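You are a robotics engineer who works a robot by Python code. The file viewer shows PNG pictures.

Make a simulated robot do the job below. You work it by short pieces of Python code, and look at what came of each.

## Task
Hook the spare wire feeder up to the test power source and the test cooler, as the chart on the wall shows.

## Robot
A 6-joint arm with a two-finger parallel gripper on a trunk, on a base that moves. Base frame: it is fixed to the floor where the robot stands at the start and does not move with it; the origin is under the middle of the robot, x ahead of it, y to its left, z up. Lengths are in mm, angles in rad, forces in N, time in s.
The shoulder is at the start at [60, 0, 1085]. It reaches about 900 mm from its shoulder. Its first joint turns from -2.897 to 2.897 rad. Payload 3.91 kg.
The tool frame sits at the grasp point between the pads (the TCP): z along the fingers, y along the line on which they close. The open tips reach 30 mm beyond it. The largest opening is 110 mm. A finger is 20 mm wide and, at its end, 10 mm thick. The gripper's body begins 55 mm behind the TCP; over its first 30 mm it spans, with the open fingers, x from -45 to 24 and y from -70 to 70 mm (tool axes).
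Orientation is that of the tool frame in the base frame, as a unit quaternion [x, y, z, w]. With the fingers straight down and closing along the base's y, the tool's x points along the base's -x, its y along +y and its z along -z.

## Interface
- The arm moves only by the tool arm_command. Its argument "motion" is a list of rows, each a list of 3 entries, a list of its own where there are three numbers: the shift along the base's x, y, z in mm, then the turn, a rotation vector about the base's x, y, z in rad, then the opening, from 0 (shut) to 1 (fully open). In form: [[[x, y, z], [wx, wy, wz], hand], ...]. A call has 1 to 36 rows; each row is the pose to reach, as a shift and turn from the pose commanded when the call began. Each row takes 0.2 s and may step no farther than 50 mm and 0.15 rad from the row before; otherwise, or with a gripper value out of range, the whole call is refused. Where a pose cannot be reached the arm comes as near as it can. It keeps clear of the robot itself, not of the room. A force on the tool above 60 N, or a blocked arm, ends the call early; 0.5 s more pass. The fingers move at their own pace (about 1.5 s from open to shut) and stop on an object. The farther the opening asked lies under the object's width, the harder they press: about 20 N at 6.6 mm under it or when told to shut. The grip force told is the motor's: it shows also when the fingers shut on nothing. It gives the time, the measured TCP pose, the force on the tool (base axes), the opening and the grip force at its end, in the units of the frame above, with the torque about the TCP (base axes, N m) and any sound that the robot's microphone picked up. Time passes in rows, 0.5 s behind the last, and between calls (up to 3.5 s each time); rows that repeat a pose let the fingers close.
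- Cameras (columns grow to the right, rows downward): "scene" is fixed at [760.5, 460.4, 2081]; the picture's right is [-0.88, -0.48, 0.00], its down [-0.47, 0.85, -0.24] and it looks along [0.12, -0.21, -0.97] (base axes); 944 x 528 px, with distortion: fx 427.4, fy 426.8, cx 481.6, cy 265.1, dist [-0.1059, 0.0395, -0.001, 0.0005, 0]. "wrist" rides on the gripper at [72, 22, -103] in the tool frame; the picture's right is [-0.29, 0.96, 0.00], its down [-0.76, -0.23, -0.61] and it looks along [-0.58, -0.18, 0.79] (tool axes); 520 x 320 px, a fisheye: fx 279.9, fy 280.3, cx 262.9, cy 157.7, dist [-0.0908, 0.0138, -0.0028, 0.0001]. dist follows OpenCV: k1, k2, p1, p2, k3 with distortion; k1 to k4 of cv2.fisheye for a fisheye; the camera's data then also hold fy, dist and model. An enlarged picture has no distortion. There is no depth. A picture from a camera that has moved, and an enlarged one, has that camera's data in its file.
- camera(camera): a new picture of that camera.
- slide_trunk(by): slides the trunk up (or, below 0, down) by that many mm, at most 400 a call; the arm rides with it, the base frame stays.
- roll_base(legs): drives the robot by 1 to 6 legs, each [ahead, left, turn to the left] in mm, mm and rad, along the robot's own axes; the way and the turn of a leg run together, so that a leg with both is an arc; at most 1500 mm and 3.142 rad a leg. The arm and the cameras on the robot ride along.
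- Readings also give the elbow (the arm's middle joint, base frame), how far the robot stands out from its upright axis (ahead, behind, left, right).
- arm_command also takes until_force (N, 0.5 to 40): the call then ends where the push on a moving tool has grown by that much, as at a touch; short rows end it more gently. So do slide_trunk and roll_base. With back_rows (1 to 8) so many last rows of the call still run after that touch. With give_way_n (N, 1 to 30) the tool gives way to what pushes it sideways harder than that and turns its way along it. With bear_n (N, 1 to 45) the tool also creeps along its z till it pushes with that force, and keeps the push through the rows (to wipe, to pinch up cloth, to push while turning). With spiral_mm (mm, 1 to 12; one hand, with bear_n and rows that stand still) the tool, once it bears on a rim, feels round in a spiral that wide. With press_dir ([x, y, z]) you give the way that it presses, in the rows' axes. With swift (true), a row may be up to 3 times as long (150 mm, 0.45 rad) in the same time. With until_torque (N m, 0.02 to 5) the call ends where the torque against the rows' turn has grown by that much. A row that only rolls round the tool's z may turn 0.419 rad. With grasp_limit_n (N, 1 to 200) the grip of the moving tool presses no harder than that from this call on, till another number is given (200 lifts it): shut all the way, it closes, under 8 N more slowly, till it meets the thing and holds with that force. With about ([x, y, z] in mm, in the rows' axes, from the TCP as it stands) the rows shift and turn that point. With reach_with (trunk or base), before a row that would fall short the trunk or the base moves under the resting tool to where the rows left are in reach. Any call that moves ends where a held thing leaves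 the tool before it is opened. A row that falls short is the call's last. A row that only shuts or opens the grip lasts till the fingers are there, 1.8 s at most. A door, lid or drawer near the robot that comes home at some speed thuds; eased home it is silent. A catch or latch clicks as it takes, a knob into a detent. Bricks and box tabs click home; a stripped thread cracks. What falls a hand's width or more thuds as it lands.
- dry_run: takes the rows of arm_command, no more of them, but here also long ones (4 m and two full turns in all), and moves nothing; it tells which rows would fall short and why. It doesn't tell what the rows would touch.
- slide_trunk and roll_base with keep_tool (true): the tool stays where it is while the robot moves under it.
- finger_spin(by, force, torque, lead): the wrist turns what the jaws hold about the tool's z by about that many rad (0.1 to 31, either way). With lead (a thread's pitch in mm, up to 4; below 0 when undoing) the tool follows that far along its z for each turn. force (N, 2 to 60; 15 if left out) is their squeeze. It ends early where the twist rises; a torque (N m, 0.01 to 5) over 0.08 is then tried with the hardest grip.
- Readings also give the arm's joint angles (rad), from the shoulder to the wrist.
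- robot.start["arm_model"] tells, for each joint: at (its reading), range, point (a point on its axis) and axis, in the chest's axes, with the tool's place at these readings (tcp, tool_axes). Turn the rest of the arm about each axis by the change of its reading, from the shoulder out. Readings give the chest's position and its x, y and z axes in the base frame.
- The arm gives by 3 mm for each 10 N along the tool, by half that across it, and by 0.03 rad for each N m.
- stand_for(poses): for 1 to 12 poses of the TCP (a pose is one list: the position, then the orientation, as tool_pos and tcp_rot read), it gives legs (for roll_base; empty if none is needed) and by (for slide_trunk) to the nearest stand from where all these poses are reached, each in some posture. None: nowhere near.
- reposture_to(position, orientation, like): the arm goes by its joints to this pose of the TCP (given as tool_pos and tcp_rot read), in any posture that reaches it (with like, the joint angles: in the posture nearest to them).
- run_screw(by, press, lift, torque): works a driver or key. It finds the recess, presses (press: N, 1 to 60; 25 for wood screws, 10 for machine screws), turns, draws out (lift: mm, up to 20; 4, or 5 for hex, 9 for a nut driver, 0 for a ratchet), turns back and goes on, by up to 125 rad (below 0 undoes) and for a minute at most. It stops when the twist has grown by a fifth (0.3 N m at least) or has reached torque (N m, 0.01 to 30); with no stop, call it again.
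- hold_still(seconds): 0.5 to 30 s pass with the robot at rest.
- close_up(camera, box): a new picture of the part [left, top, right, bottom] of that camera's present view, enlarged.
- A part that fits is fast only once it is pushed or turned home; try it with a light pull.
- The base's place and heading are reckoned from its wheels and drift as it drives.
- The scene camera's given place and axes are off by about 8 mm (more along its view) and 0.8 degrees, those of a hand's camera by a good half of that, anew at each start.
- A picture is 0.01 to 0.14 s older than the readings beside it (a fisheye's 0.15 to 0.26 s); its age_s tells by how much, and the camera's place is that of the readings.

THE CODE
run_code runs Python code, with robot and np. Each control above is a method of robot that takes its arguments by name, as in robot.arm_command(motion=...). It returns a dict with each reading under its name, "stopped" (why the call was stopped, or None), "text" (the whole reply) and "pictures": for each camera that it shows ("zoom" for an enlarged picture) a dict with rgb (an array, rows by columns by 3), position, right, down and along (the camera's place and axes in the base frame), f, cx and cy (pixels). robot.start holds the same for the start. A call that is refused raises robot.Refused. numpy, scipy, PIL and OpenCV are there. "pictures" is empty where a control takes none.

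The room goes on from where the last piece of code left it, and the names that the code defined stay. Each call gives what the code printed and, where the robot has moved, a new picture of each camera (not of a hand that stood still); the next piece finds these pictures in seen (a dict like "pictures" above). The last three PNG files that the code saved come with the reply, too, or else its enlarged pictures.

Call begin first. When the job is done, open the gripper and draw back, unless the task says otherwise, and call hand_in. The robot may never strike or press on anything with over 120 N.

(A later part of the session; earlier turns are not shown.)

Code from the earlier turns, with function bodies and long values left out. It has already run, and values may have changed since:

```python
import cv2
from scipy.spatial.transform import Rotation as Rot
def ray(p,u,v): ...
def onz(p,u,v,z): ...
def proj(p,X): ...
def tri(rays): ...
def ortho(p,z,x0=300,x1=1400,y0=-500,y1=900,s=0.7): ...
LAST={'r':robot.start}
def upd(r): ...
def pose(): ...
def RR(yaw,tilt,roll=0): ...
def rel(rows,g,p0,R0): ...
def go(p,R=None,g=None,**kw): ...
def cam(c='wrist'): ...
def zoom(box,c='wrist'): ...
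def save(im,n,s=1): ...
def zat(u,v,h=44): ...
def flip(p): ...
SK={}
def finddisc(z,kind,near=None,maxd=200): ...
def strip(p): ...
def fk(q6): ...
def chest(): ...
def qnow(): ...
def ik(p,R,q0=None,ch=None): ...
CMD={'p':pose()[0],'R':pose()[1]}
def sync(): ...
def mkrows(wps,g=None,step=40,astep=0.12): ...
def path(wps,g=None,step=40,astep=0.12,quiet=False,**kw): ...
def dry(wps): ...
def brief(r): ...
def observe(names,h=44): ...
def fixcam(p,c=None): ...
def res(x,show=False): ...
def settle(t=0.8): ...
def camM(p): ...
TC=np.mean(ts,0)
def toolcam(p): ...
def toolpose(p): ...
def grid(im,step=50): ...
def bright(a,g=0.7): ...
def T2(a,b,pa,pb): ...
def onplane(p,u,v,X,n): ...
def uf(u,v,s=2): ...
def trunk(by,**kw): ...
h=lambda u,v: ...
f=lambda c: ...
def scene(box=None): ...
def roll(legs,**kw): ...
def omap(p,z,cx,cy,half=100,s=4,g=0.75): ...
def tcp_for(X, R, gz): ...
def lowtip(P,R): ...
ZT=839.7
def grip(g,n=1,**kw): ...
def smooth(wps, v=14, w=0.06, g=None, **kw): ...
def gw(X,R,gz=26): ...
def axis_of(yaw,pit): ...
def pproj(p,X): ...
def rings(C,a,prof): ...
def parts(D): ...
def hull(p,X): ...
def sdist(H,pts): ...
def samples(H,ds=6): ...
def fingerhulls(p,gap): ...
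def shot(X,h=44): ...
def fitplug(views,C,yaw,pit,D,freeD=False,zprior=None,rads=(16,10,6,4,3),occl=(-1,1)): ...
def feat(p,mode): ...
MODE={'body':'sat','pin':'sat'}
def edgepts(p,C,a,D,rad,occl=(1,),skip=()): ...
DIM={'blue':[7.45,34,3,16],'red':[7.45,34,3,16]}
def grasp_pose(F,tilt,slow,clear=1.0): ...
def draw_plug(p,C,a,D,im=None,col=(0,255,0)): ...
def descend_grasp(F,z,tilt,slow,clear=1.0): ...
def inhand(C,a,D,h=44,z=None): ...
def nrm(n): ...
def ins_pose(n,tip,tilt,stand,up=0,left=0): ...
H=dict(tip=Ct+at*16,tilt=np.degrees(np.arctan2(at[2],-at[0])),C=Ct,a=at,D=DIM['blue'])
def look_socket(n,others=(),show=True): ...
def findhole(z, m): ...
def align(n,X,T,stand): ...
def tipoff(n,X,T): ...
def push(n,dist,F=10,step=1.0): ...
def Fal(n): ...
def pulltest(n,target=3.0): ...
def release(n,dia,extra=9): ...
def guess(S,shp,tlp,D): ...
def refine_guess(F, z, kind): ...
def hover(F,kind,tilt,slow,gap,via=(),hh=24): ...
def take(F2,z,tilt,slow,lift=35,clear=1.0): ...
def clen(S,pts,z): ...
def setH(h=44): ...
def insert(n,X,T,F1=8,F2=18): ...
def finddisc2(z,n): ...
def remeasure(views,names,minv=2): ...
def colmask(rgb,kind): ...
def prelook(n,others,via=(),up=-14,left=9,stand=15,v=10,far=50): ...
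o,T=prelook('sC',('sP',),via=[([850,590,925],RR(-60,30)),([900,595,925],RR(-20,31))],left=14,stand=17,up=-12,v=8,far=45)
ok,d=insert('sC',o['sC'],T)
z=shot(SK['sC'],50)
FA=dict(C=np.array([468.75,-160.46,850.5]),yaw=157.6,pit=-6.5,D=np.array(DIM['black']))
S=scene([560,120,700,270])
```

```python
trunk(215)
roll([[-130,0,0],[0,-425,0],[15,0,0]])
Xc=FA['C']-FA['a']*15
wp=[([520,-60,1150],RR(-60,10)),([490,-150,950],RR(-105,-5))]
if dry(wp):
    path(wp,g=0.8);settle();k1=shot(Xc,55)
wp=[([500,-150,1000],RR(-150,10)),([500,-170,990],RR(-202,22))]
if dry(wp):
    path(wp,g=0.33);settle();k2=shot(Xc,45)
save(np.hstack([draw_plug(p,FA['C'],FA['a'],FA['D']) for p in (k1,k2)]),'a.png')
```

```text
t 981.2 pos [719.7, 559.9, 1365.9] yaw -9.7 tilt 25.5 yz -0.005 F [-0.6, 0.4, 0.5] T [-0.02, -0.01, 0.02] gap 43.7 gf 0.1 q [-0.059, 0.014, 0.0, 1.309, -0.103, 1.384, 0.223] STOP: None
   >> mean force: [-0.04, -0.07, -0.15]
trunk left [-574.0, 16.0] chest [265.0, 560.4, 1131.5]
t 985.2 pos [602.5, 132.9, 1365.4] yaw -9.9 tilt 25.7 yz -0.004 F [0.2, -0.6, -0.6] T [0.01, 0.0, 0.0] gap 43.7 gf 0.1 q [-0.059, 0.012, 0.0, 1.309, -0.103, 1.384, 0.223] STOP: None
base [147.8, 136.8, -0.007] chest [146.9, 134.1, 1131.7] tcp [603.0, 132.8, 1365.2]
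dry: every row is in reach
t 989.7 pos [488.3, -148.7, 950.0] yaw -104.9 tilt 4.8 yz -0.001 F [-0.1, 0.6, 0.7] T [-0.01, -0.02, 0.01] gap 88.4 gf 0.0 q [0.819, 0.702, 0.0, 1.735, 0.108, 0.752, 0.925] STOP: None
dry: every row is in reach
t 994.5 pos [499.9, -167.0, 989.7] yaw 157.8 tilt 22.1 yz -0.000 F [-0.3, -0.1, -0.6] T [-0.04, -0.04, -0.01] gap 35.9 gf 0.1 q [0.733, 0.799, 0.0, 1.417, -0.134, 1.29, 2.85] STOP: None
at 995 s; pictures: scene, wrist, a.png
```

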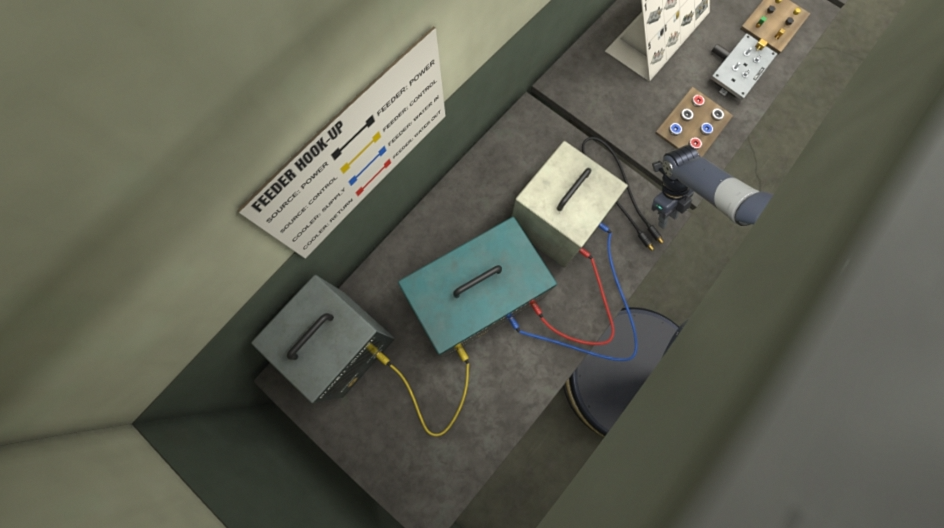

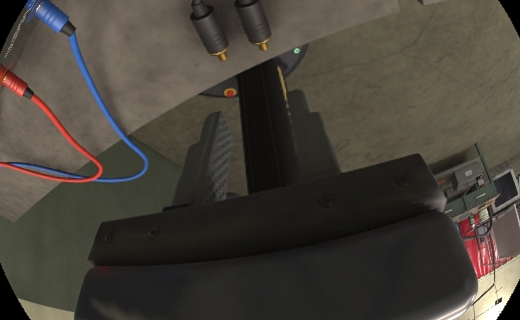

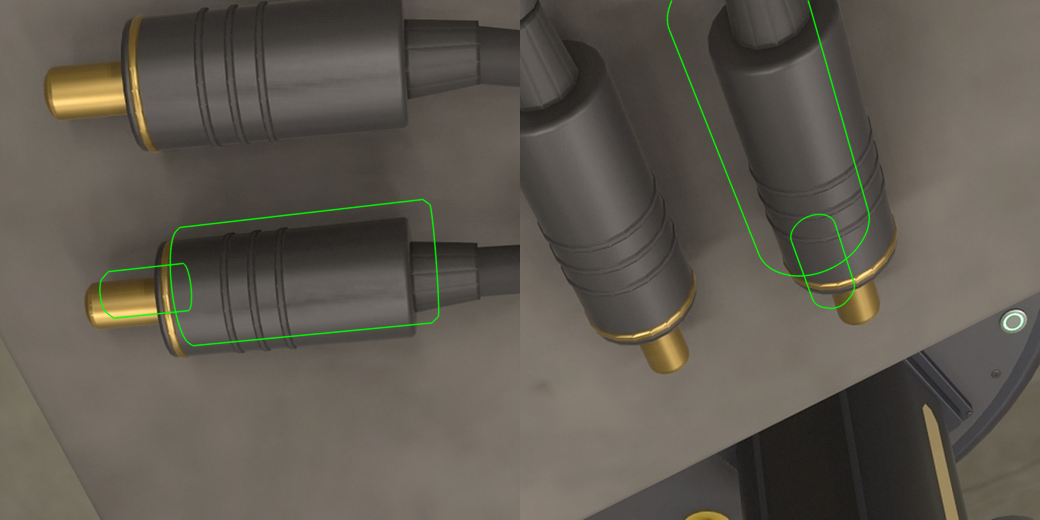

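```python
_feat=feat
def feat(p,mode):
    if mode=='cool':
        if 'featcool' not in p:
            a=cv2.GaussianBlur(p['rgb'].astype(np.float32),(0,0),1.2);p['featcool']=np.clip(-(a[...,0]-a[...,2])/(a.mean(2)+10),-0.2,0.02)*200
        return p['featcool']
    return _feat(p,mode)
def edgepts(p,C,a,D,rad,occl=(1,),skip=()):
    Hs={k:hull(p,rings(C,a,v)) for k,v in parts(D).items()};out={}
    for k in ('body','pin'):
        if k in skip: continue
        P,n=samples(Hs[k]);ok=(P>rad+2).all(1)&(P<517-rad).all(1)
        for k2 in Hs:
            if k2!=k: ok&=sdist(Hs[k2],P)>4
        if 'tool' in p:
            for sy,Hh in fingerhulls(p,p['gap']):
                if sy in occl: ok&=sdist(Hh,P)>rad*0.5+4
        P,n=P[ok],n[ok]
        if not len(P): continue
        ts=np.arange(-rad,rad+0.01,0.5);Q=(P[:,None]+ts[None,:,None]*n[:,None]).astype(np.float32)
        pr=cv2.remap(feat(p,MODE[k]),Q[...,0],Q[...,1],cv2.INTER_LINEAR)
        g=(pr[:,:-2]-pr[:,2:]) if pr.ndim==2 else np.linalg.norm(pr[:,2:]-pr[:,:-2],axis=2)
        gw_=g*np.exp(-0.5*(ts[1:-1]/(rad*0.9))**2);j=gw_.argmax(1)
        good=g[np.arange(len(j)),j]>1.2
        out[k]=(P+ts[1:-1][j][:,None]*n)[good]
    return out
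tp,e=T2((89,306),(338,306),k1,k2);print(tp,e)
C0=tp-FA['a']*15.8
MODE['body']='lab'
FAf=fitplug([k1,k2],C0,157.6,-6.5,DIM['black'],freeD=True,rads=(8,6,4,3));save(FAf['im'],'a.png')
```

```text
[ 448.75 -155.65  846.92] [0.89, 0.89]
shoulder [ 463.54 -161.79  848.6 ] yaw 157.0 pitch -6.3 D [10.96 46.2   4.55 15.91] cam shifts [-0.48 -0.11  0.31  0.59  0.49 -0.26]
at 995 s; pictures: a.png
```

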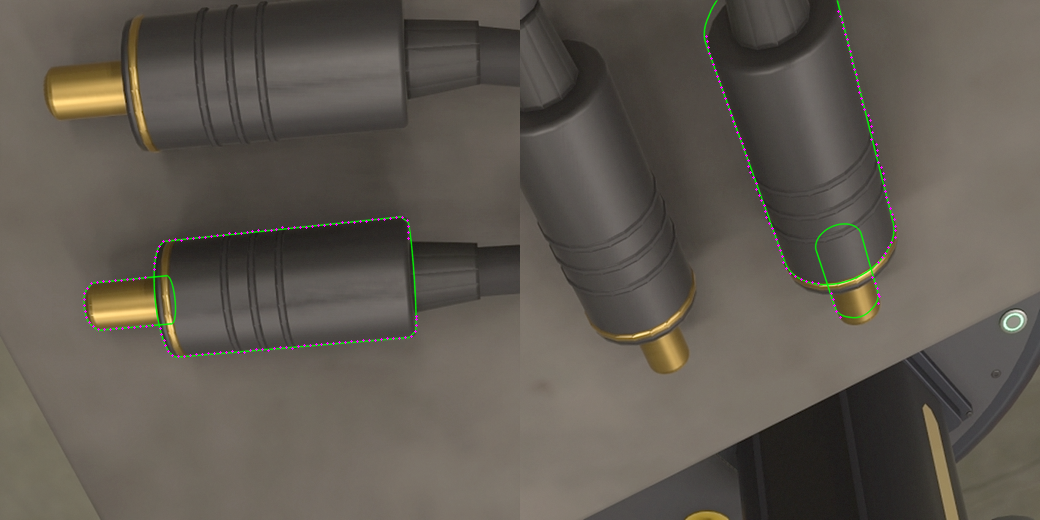

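```python
_edge=edgepts
def edgepts(p,C,a,D,rad,occl=(1,),skip=()):
    out=_edge(p,C,a,D,rad,occl,skip)
    if MODE['body']!='sat' and 'body' in out and len(out['body']):
        Hr=hull(p,rings(C,a,[(-4,D[0]),(0,D[0])]));out['body']=out['body'][sdist(Hr,out['body'])>rad+2]
    return out
FAf=fitplug([k1,k2],FAf['C']+FAf['a']*0.5+[0,0,-0.3],157.2,-6.3,[11,46.2,4.5,15.9],freeD=True,rads=(10,6,4,3));save(FAf['im'],'a.png')
```

```text
shoulder [ 463.36 -161.36  850.01] yaw 156.9 pitch -6.2 D [10.87 46.14  4.55 15.66] cam shifts [-0.86 -0.14  0.5   1.07  0.73 -0.51]
at 995 s; pictures: a.png
```

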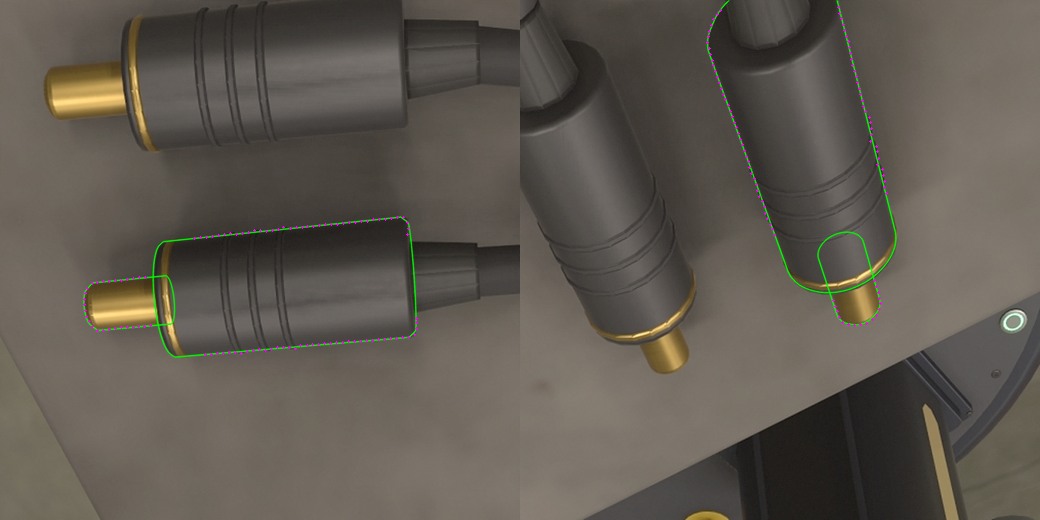

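```python
DIM['black']=[10.95,46.2,4.52,15.8];FAf['D']=np.array(DIM['black']);FAf['C'][2]=850.6
def hover2(F,tilt,slow,gap,via=(),hh=30):
    Pg,Rg=grasp_pose(F,tilt,slow)
    wp=list(via)+[(Pg+[0,0,90],Rg),(Pg+[0,0,hh],Rg)]
    if not dry(wp+[(Pg,Rg)]): return None,None
    path(wp,g=gap/110,quiet=True,step=20);settle();z=shot(F['C']-F['a']*15,60)
    return fitplug([z],F['C'],F['yaw'],F['pit'],F['D'],zprior=F['C'][2],rads=(16,10,6,4,3)),z
F2,z=hover2(FAf,22,-33,29.5)
save(F2['im'],'a.png',1.5);brief(LAST['r'])
```

```text
dry: every row is in reach
shoulder [ 463.41 -160.75  850.24] yaw 157.1 pitch -6.1 D [10.95 46.2   4.52 15.8 ] cam shifts [0.12 0.27 0.32]
t 997.7 pos [494.4, -173.9, 903.0] yaw 157.2 tilt 22.4 yz -0.001 F [0.9, 0.0, -0.5] T [0.02, 0.0, 0.01] gap 29.0 gf 0.1 q [0.749, 0.979, 0.0, 1.417, -0.145, 1.117, 2.875] STOP: None
   >> mean force: [0.04, -0.09, -0.41]
at 998 s; pictures: scene, wrist, a.png
```

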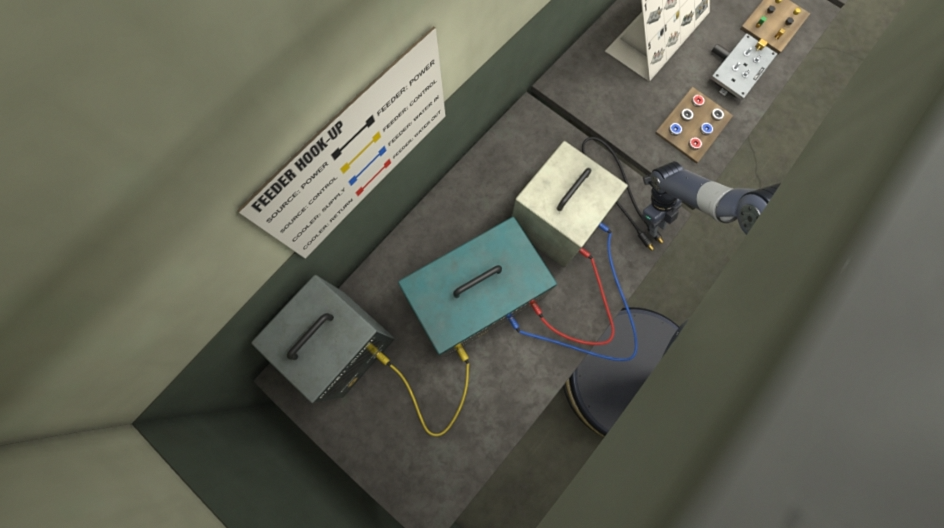

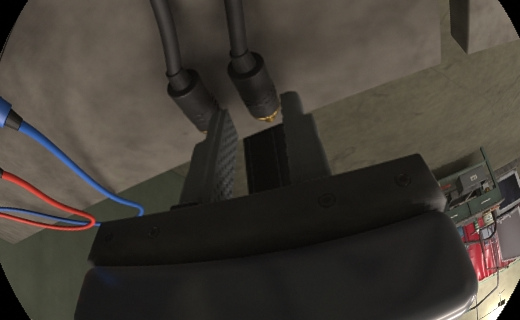

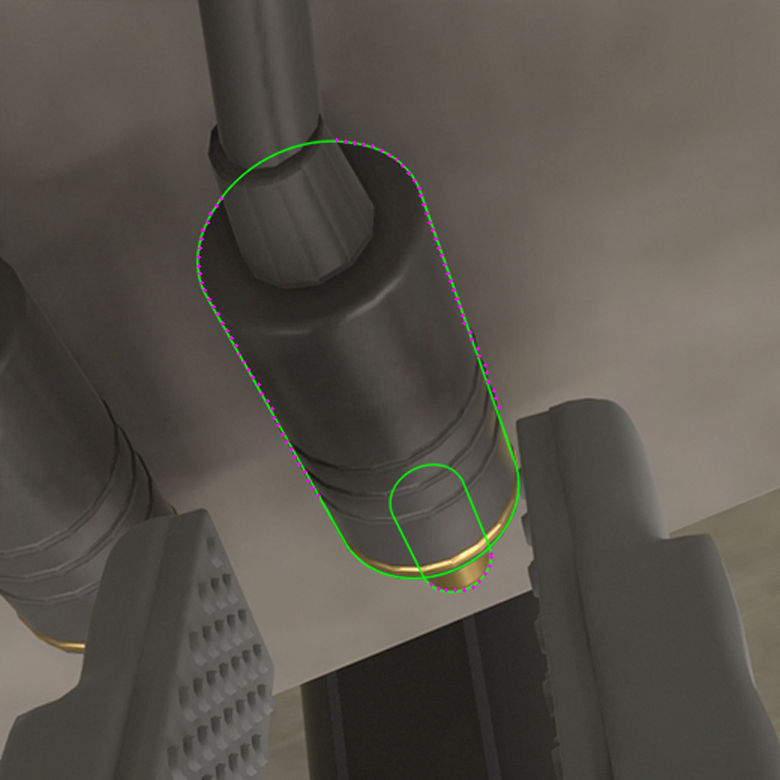

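```python
take(F2,z,22,-33,lift=20,clear=2.5)
H0=dict(H)
ims=[]
for w_ in [([535,-190,960],RR(160,22)),([575,-205,1080],RR(163,22))]:
    if dry([w_]): smooth([w_],6,0.04,quiet=True);settle(0.6)
    S=scene([560,110,740,290]);ims.append(S['rgb'][:,200:750])
save(np.hstack(ims),'b.png');brief(LAST['r'])
```

```text
t 1001.3 pos [495.9, -171.6, 873.2] yaw 157.1 tilt 22.0 yz 0.004 F [-0.4, 0.2, -0.1] T [0.02, -0.01, 0.03] gap 29.0 gf 0.0 q [0.747, 1.042, 0.0, 1.407, -0.154, 1.058, 2.889] STOP: None
shoulder [ 462.2  -161.05  850.41] yaw 157.0 pitch -6.2 D [10.95 46.2   4.52 15.8 ] cam shifts [ 0.15  0.57 -0.03]
before closing [-24.07  -0.31  35.05] tip [-38.01  -0.37  42.49] tilt 28.1
t 1002.8 pos [495.6, -172.1, 873.7] yaw 157.0 tilt 21.9 yz -0.000 F [-1.1, 0.6, -0.8] T [0.0, 0.02, -0.01] gap 20.7 gf 20.4 q [0.75, 1.04, 0.0, 1.407, -0.147, 1.058, 2.885] STOP: None
   >> mean force: [0.06, 0.23, -0.08]
shoulder [ 461.47 -155.46  864.73] yaw 153.8 pitch -7.7 D [10.95 46.2   4.52 15.8 ] cam shifts [0.19 0.54 0.07]
in hand: shoulder [-25.47  -4.37  41.2 ] tip [-39.21  -5.18  48.97] tilt 29.5 side -2.9
dry: every row is in reach
dry: every row is in reach
t 1016.1 pos [574.1, -202.4, 1080.7] yaw 162.6 tilt 22.2 yz -0.004 F [-0.3, 0.1, -1.6] T [0.06, 0.12, 0.01] gap 20.7 gf 20.4 q [0.681, 0.85, 0.0, 1.009, -0.138, 1.641, 2.772] STOP: None
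   >> mean force: [-0.6, 0.31, -1.19]
at 1016 s; pictures: scene, wrist, a.png, b.png
```

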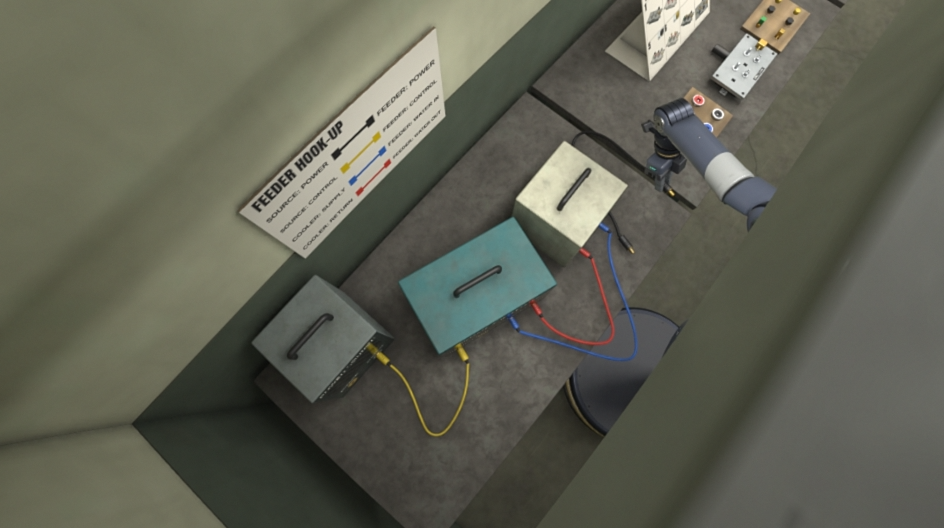

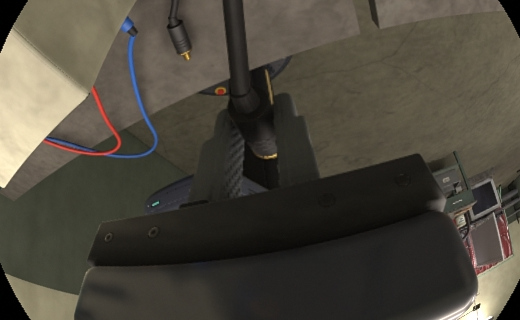

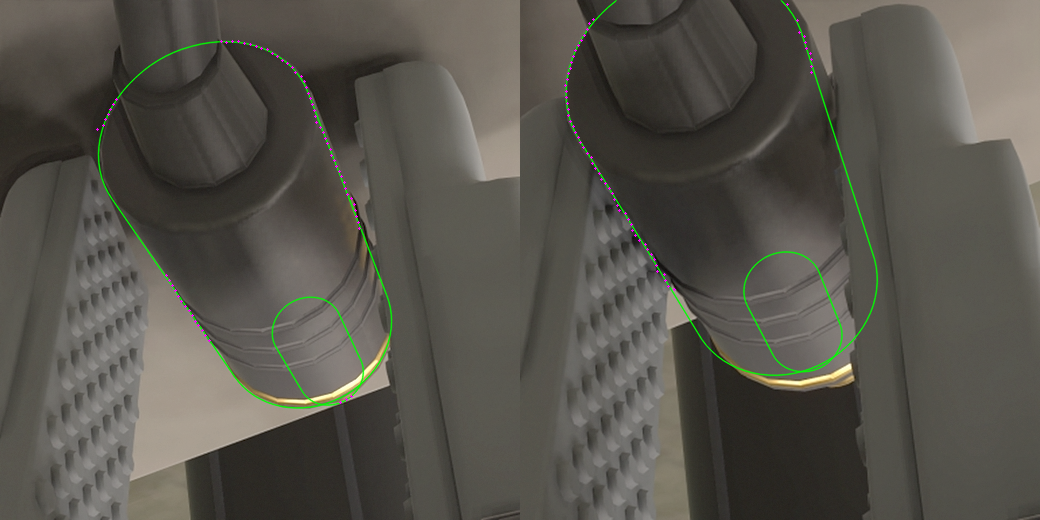

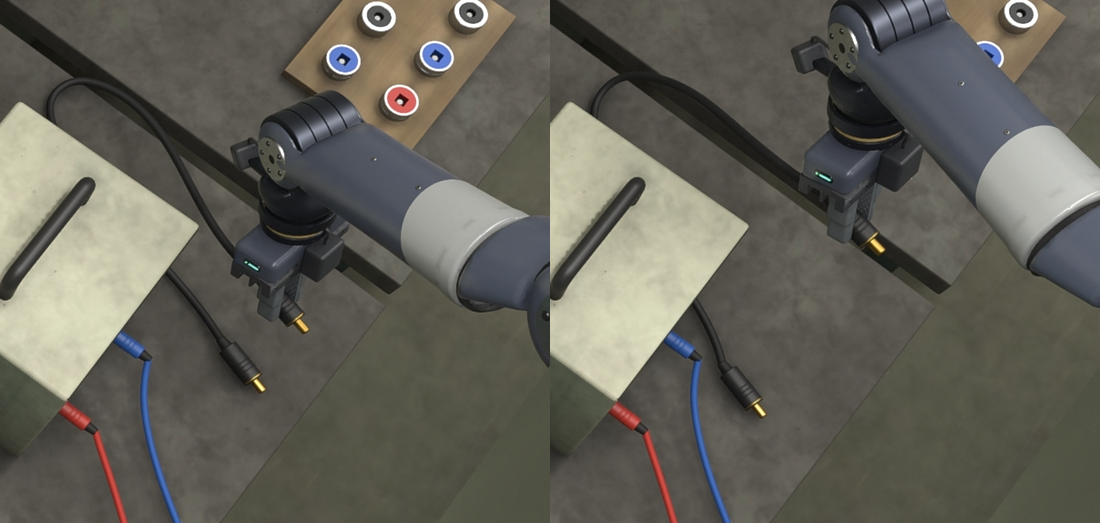

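```python
R0=CMD['R'].copy();a0=axis_of(163,0);rt=np.cross(a0,[0,0,1.])
def Rmix(ph,th): return Rot.from_rotvec(rt*np.radians(th)).as_matrix()@Rot.from_rotvec(a0*np.radians(ph)).as_matrix()@R0
WP=[([560,-230,1170],Rmix(20,8)),([545,-245,1260],Rmix(50,25)),([545,-245,1360],Rmix(80,50)),([545,-240,1470],Rmix(90,72)),([540,-230,1600],RR(-95,100)),([520,-215,1720],RR(-80,102))]
q=qnow()
for p,R in WP:
    q,e,pts=ik(p,R,q);print(p,q,round(e,3),'wrist',pts[4],'plug dir',R@H0['a'],'cam',p+R@TC)
dry(WP)
```

```text
[560, -230, 1170] [ 0.61  0.8   0.89 -0.49  1.84  2.83] 0.0 wrist [ 675.53 -197.31 1336.17] plug dir [-0.96  0.3  -0.  ] cam [ 669.95 -260.07 1225.76]
[545, -245, 1260] [ 0.5   0.78  0.92 -1.08  1.96  2.75] 0.0 wrist [ 703.52 -141.19 1338.25] plug dir [-0.93  0.21  0.31] cam [ 671.51 -243.45 1269.84]
[545, -245, 1360] [ 0.44  0.65  1.19 -1.69  1.84  2.5 ] 0.0 wrist [ 671.11  -87.82 1322.37] plug dir [-0.7   0.09  0.71] cam [ 651.96 -211.57 1300.47]
[545, -240, 1470] [ 0.44  0.45  1.26 -1.94  1.6   2.05] 0.0 wrist [ 623.28  -65.18 1396.96] plug dir [-0.38 -0.02  0.93] cam [ 615.13 -190.39 1376.6 ]
[540, -230, 1600] [ 0.42  0.23  1.04 -1.65  1.19  1.32] 0.0 wrist [ 557.63  -28.89 1564.42] plug dir [-0.08 -0.33  0.94] cam [ 568.74 -143.87 1511.35]
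[520, -215, 1720] [ 0.49  0.16  0.76 -1.31  0.92  0.9 ] 0.0 wrist [ 485.22  -17.52 1677.41] plug dir [ 0.   -0.3   0.95] cam [ 526.02 -127.47 1628.32]
dry: every row is in reach
at 1016 s; pictures: scene, wrist
```

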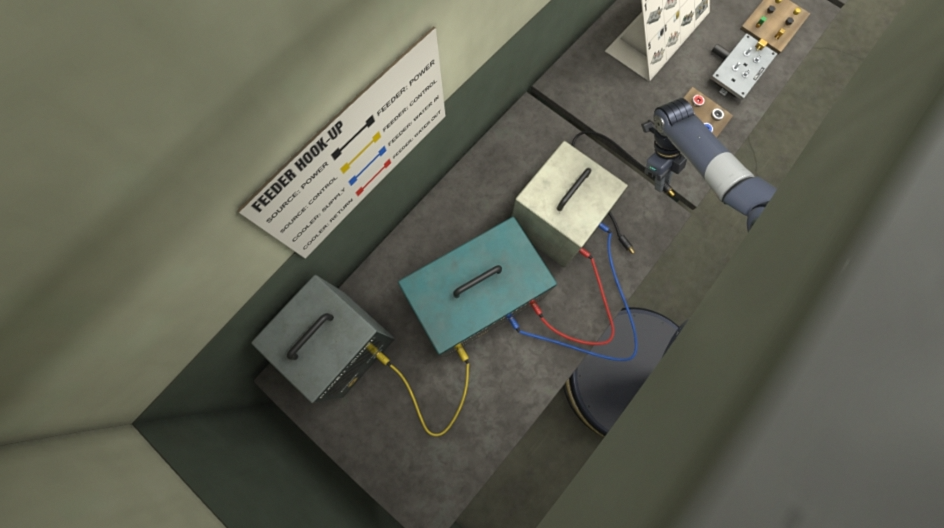

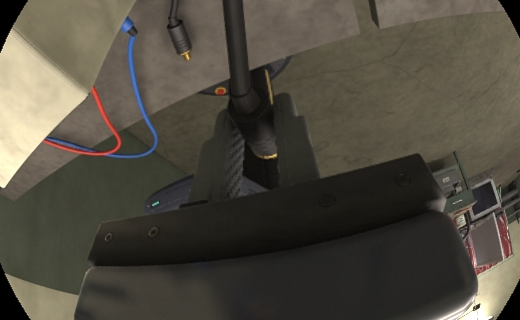

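```python
WP=[([580,-235,1170],Rmix(20,5)),([590,-250,1260],Rmix(50,18)),([600,-255,1360],Rmix(80,40))]
ims=[]
if dry(WP):
  for w_ in WP:
    r=smooth([w_],6,0.035,quiet=True);settle(0.6)
    S=scene([550,90,740,280]);ims.append(S['rgb'][:,220:730])
    if r.get('bad'): break
save(np.hstack(ims),'b.png');brief(LAST['r'])
```

```text
dry: every row is in reach
t 1033.6 pos [600.3, -253.7, 1360.6] yaw -122.9 tilt 96.5 yz 0.753 F [-0.1, -0.2, -0.5] T [0.05, 0.12, 0.02] gap 20.7 gf 20.0 q [0.412, 0.803, 0.0, 0.881, -1.653, 1.868, 2.519] STOP: None
   >> mean force: [0.0, 0.32, -1.59]
at 1034 s; pictures: scene, wrist, b.png
```

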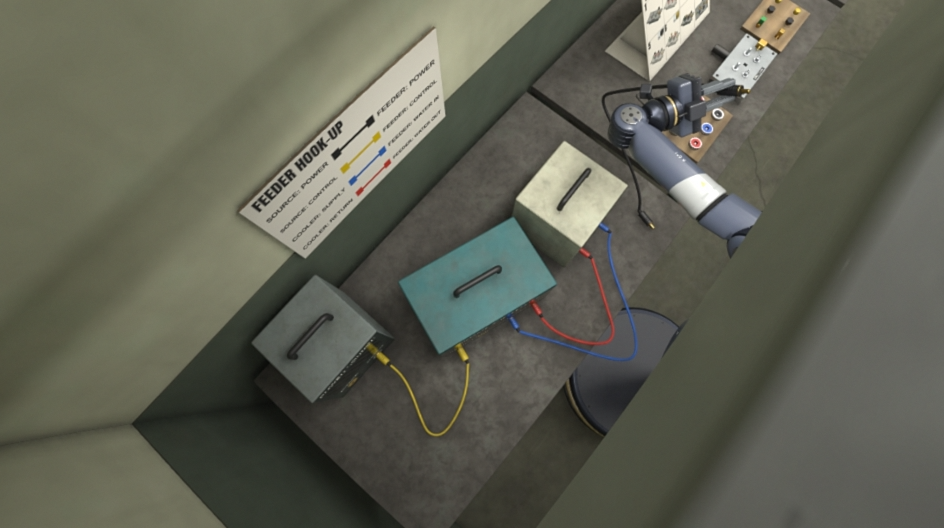

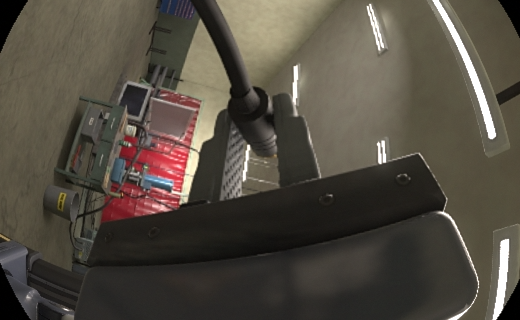

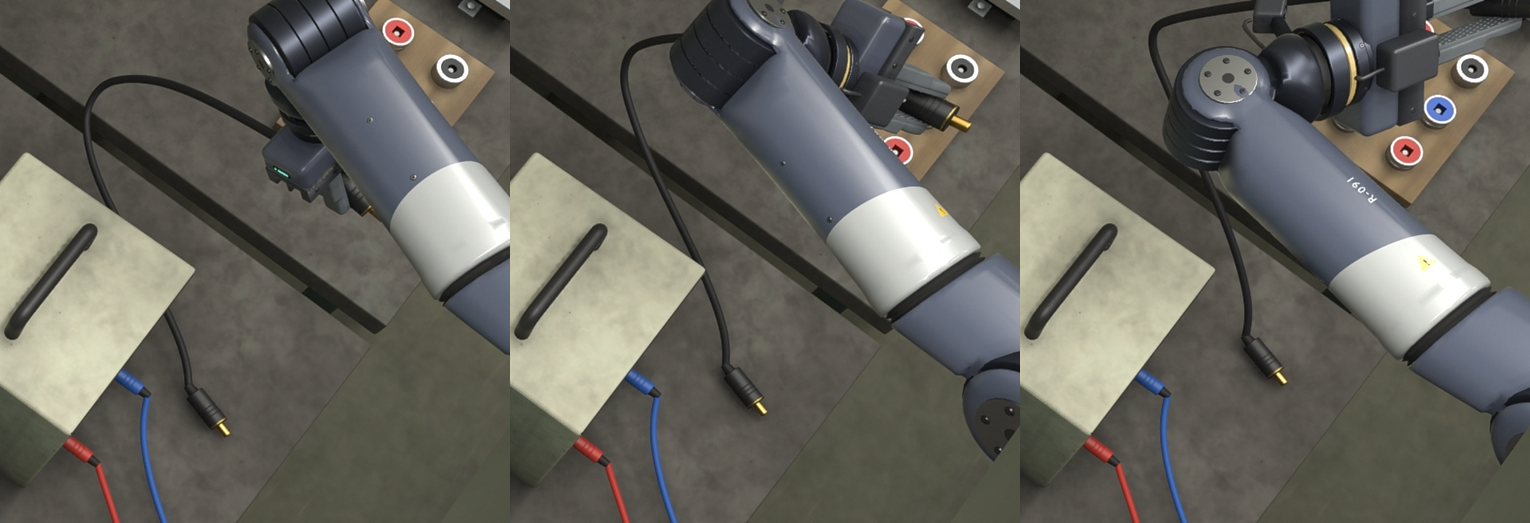

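```python
WP=[([595,-230,1480],Rmix(85,58)),([575,-215,1600],RR(-105,102)),([545,-205,1700],RR(-88,104))]
ims=[]
if dry(WP):
  for w_ in WP:
    r=smooth([w_],6,0.035,quiet=True);settle(0.6)
    S=scene([550,90,740,280]);ims.append(S['rgb'][:,220:730])
    if r.get('bad'): break
save(np.hstack(ims),'b.png');brief(LAST['r'])
```

```text
dry: every row is in reach
t 1052.8 pos [542.9, -202.5, 1701.6] yaw -88.1 tilt 104.1 yz -0.003 F [-0.6, -1.0, -2.3] T [0.0, 0.03, -0.01] gap 20.7 gf 20.0 q [0.389, 0.243, 0.0, 0.75, -1.55, 1.082, 1.038] STOP: None
   >> mean force: [-0.05, -0.11, -2.13]
at 1053 s; pictures: scene, wrist, b.png
```

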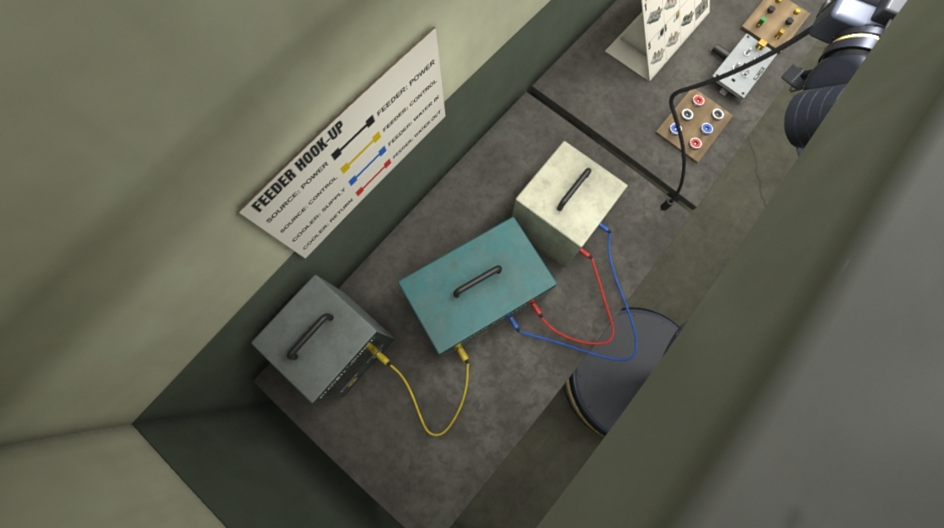

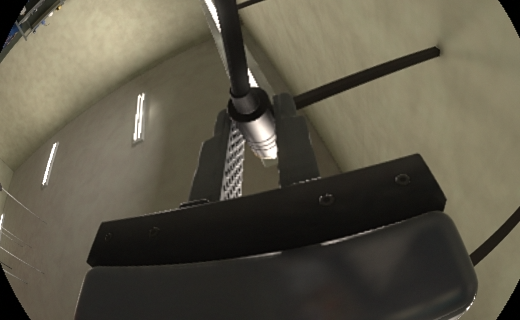

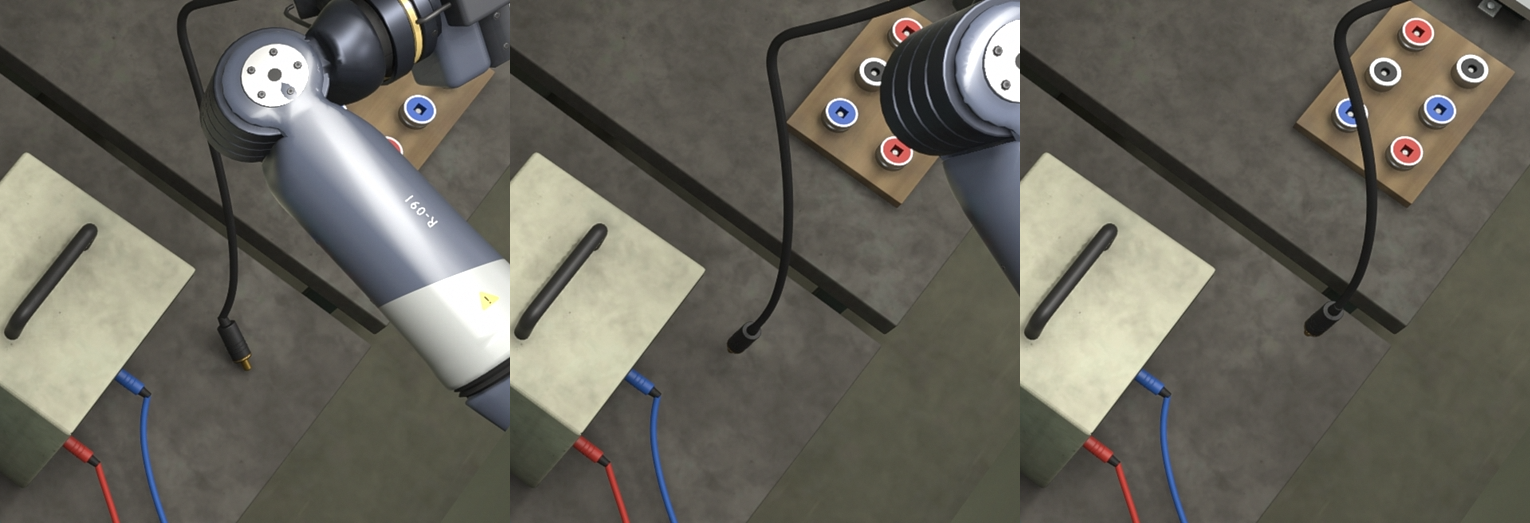

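```python
WP=[([560,-40,1700],RR(-62,100)),([560,130,1700],RR(-40,95))]
if dry(WP):
    smooth(WP,9,0.04);settle(4)
    S=scene();save(S['rgb'],'a.png')
    roll([[115,425,0]]);settle(6)
```

```text
dry: every row is in reach
t 1064.5 pos [559.7, 131.9, 1700.3] yaw -40.0 tilt 94.8 yz -0.001 F [0.2, -0.2, -2.3] T [0.01, -0.01, -0.05] gap 20.7 gf 20.5 q [-0.588, -0.044, 0.0, 0.93, -1.45, 1.293, 0.881] STOP: None
t 1071.8 pos [678.3, 559.1, 1698.9] yaw -39.8 tilt 94.8 yz -0.001 F [-0.2, -0.1, -2.9] T [0.01, -0.01, -0.01] gap 20.7 gf 20.2 q [-0.588, -0.045, 0.0, 0.932, -1.45, 1.292, 0.883] STOP: None
base [268.6, 561.2, -0.005] chest [266.7, 563.1, 1132.5] tcp [678.2, 558.8, 1699.0]
at 1079 s; pictures: scene, wrist, a.png
```

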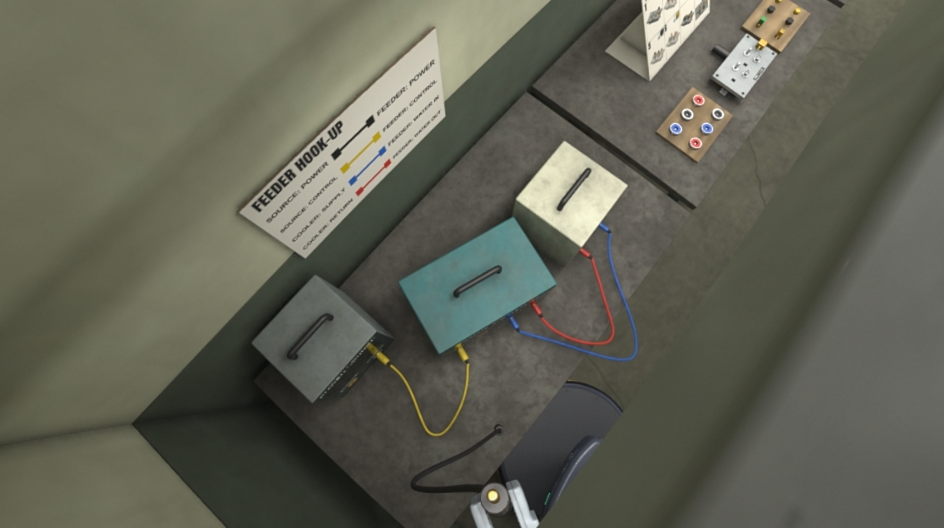

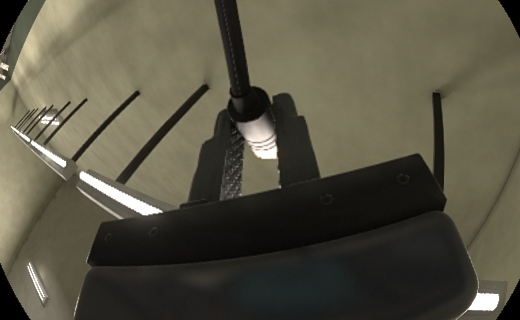

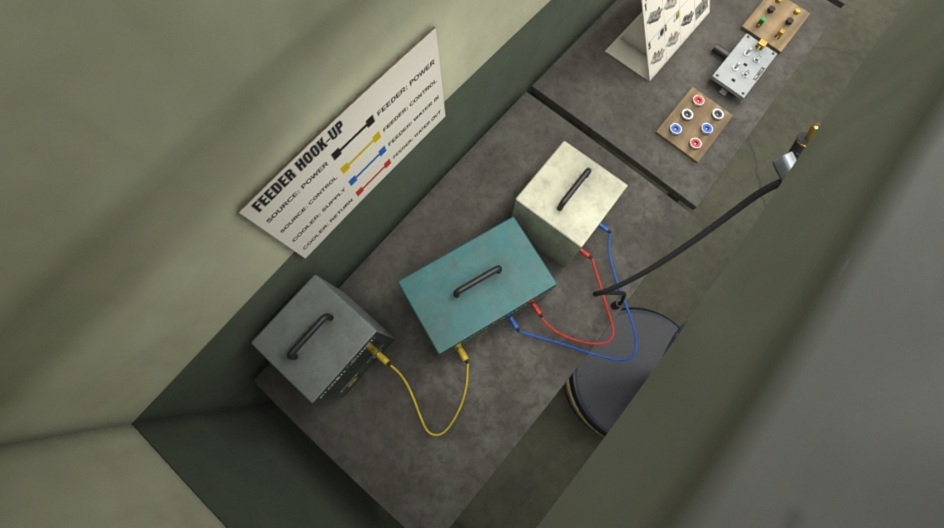

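```python
psi=-10;R0=RR(psi,22);a0=axis_of(psi,0);rt=np.cross(a0,[0,0,1.])
WP1=[([740,660,1690],RR(10,80)),([800,790,1650],RR(70,95))]
WP2=[([830,810,1560],Rmix(88,68)),([840,815,1470],Rmix(85,58)),([840,820,1360],Rmix(80,40)),([850,820,1260],Rmix(55,18)),([865,820,1160],Rmix(30,5)),([890,815,1040],Rmix(8,0)),([905,812,940],R0),([910,810,880],R0)]
q=qnow()
for p,R in WP1+WP2:
    q,e,pts=ik(p,R,q);print(p,q,round(e,3),'wrist',pts[4],'plug dir',R@H0['a'])
if dry(WP1+WP2):
    smooth(WP1,8,0.04);settle(8)
    S=scene([300,340,520,528]);save(grid(bright(S['rgb'])),'a.png')
```

```text
[740, 660, 1690] [-0.29  0.02  0.72 -0.13  1.01  0.09] 0.0 wrist [ 541.21  624.97 1725.67] plug dir [0.63 0.06 0.77]
[800, 790, 1650] [-0.1   0.37  0.66  1.41  1.15 -1.01] 0.0 wrist [ 730.2   598.09 1632.22] plug dir [0.19 0.37 0.91]
[830, 810, 1560] [-0.16  0.37  1.09  1.9   1.05 -1.23] 0.0 wrist [ 762.71  628.96 1491.34] plug dir [0.44 0.05 0.9 ]
[840, 815, 1470] [-0.18  0.37  1.32  1.98  1.01 -1.32] 0.0 wrist [ 753.3   638.   1413.69] plug dir [0.59 0.02 0.81]
[840, 820, 1360] [-0.22  0.38  1.55  2.05  0.9  -1.28] 0.0 wrist [ 728.77  649.52 1335.94] plug dir [ 0.81 -0.02  0.58]
[850, 820, 1260] [-0.31  0.37  1.55  1.37  0.46 -0.54] 0.0 wrist [ 717.95  685.17 1339.99] plug dir [ 0.98 -0.09  0.2 ]
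[865, 820, 1160] [-0.4   0.54  1.37  0.29  0.56  0.46] 0.0 wrist [ 759.11  742.2  1317.32] plug dir [ 0.99 -0.15 -0.05]
[890, 815, 1040] [-0.47  0.83  1.18 -0.18  0.74  0.77] 0.0 wrist [ 809.85  802.32 1228.24] plug dir [ 0.97 -0.2  -0.14]
[905, 812, 940] [-0.49  1.06  1.09 -0.35  0.72  0.89] 0.0 wrist [ 829.44  825.37 1130.08] plug dir [ 0.97 -0.22 -0.13]
[910, 810, 880] [-0.48  1.18  1.06 -0.39  0.64  0.93] 0.0 wrist [ 834.44  823.37 1070.08] plug dir [ 0.97 -0.22 -0.13]
dry: every row is in reach
t 1094.1 pos [801.6, 790.8, 1650.9] yaw 69.8 tilt 94.8 yz -0.000 F [-0.8, -0.1, -2.3] T [0.03, -0.07, 0.0] gap 20.7 gf 19.5 q [-0.098, 0.368, 0.0, 0.648, 1.405, 1.152, -1.002] STOP: None
at 1102 s; pictures: scene, wrist, a.png
```

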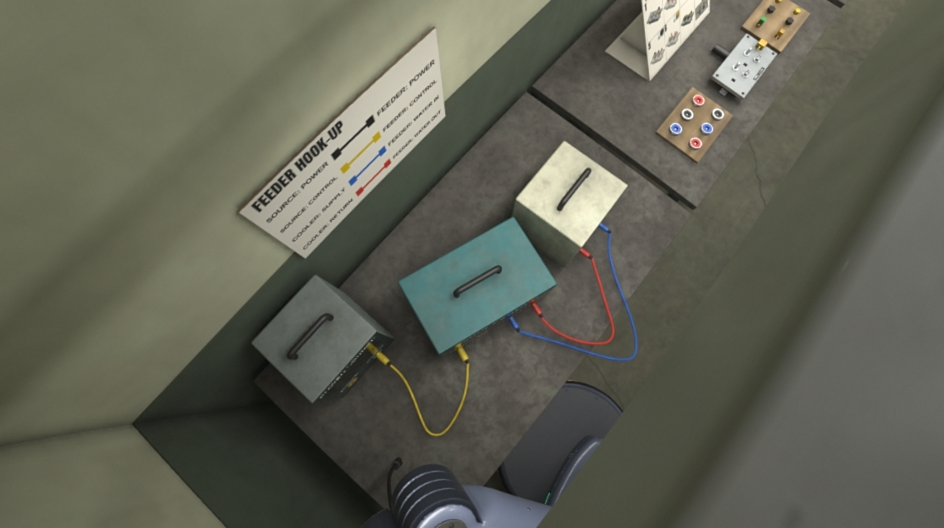

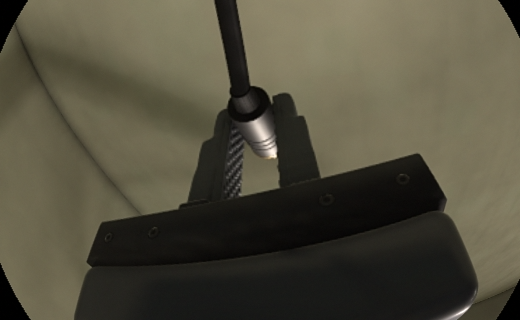

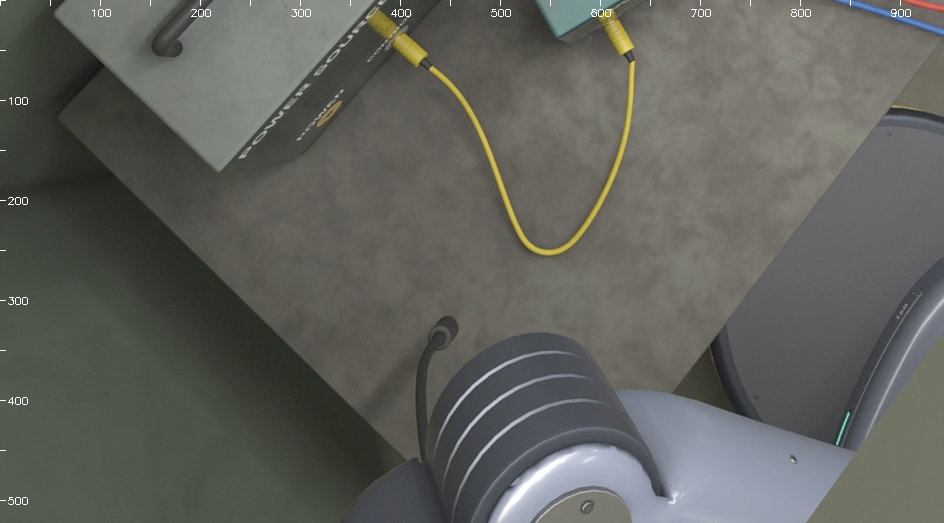

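```python
print('B',onz(S,444,330,930),'left edge',onz(S,60,118,ZT),onz(S,400,452,ZT),'yellow',onz(S,548,253,843),onz(S,500,185,843))
ims=[]
for w_ in [([840,780,1570],Rmix(88,68)),([845,780,1510],Rmix(86,62)),([845,785,1440],Rmix(83,52))]:
    r=smooth([w_],6,0.035,quiet=True);settle(1)
    S=scene([300,340,520,528]);ims.append(bright(S['rgb'])[:,200:700])
    if r.get('bad'): break
save(np.hstack(ims),'b.png');brief(LAST['r'])
```

```text
B [813.37 759.85 930.  ] left edge [1286.67  811.9   839.7 ] [794.55 900.56 839.7 ] yellow [763.81 666.36 843.  ] [843.04 634.24 843.  ]
t 1116.4 pos [844.0, 785.1, 1442.1] yaw 71.2 tilt 103.0 yz 0.613 F [-0.1, 0.2, -0.9] T [-0.01, -0.08, -0.01] gap 20.7 gf 19.9 q [-0.122, 0.351, 0.0, 1.395, 1.957, 1.023, -1.248] STOP: None
   >> mean force: [0.04, -0.17, -1.67]
at 1116 s; pictures: scene, wrist, b.png
```

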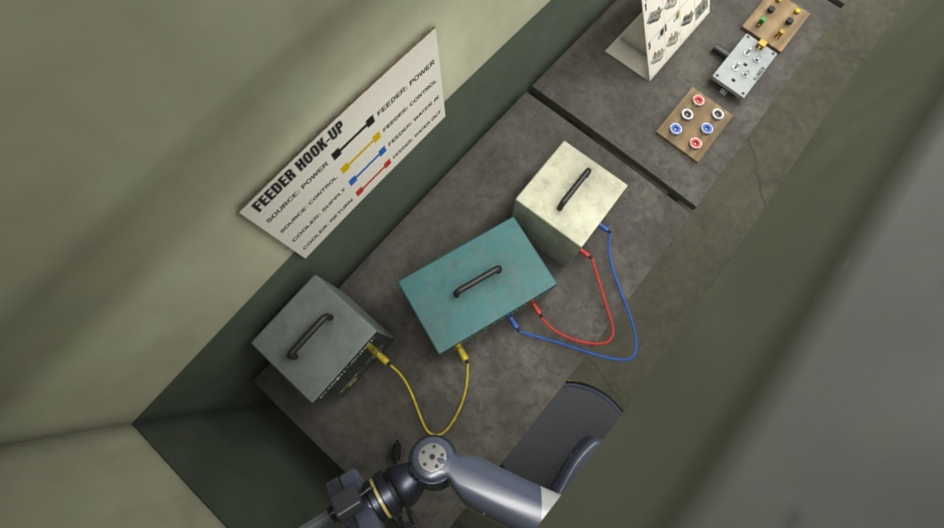

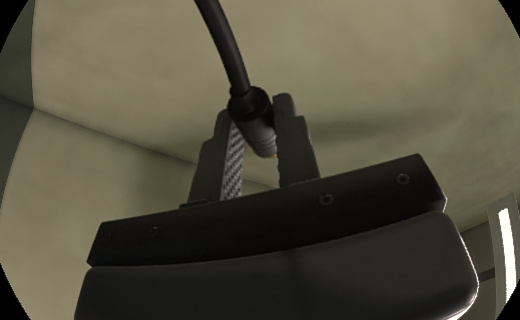

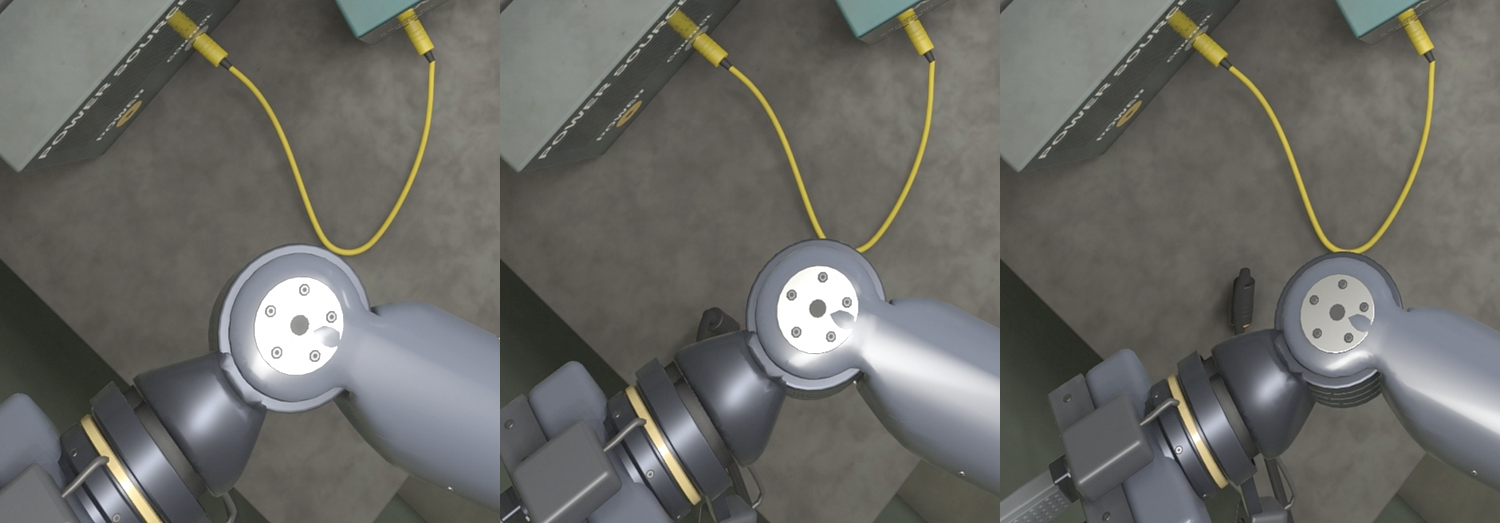

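```python
WPa=[([850,785,1560],Rmix(88,68)),([935,780,1550],Rmix(88,68))]
WPb=[([925,782,1510],Rmix(87,64)),([870,795,1470],Rmix(85,58)),([825,805,1410],Rmix(82,48)),([820,810,1340],Rmix(76,36))]
ims=[]
if dry(WPa+WPb):
  smooth(WPa,6,0.035,quiet=True);settle(6)
  for w_ in WPb:
    r=smooth([w_],6,0.035,quiet=True);settle(0.6)
    S=scene([300,340,520,528]);ims.append(bright(S['rgb'])[:,200:600])
    if r.get('bad'): break
save(np.hstack(ims),'b.png');brief(LAST['r'])
```

```text
dry: every row is in reach
t 1148.7 pos [820.2, 809.0, 1341.9] yaw 56.8 tilt 92.1 yz 0.782 F [0.1, -0.2, -1.6] T [-0.04, -0.09, -0.01] gap 20.7 gf 20.4 q [-0.223, 0.305, 0.0, 1.649, 2.012, 0.827, -1.248] STOP: None
   >> mean force: [-0.46, -0.01, -1.45]
at 1149 s; pictures: scene, wrist, b.png
```

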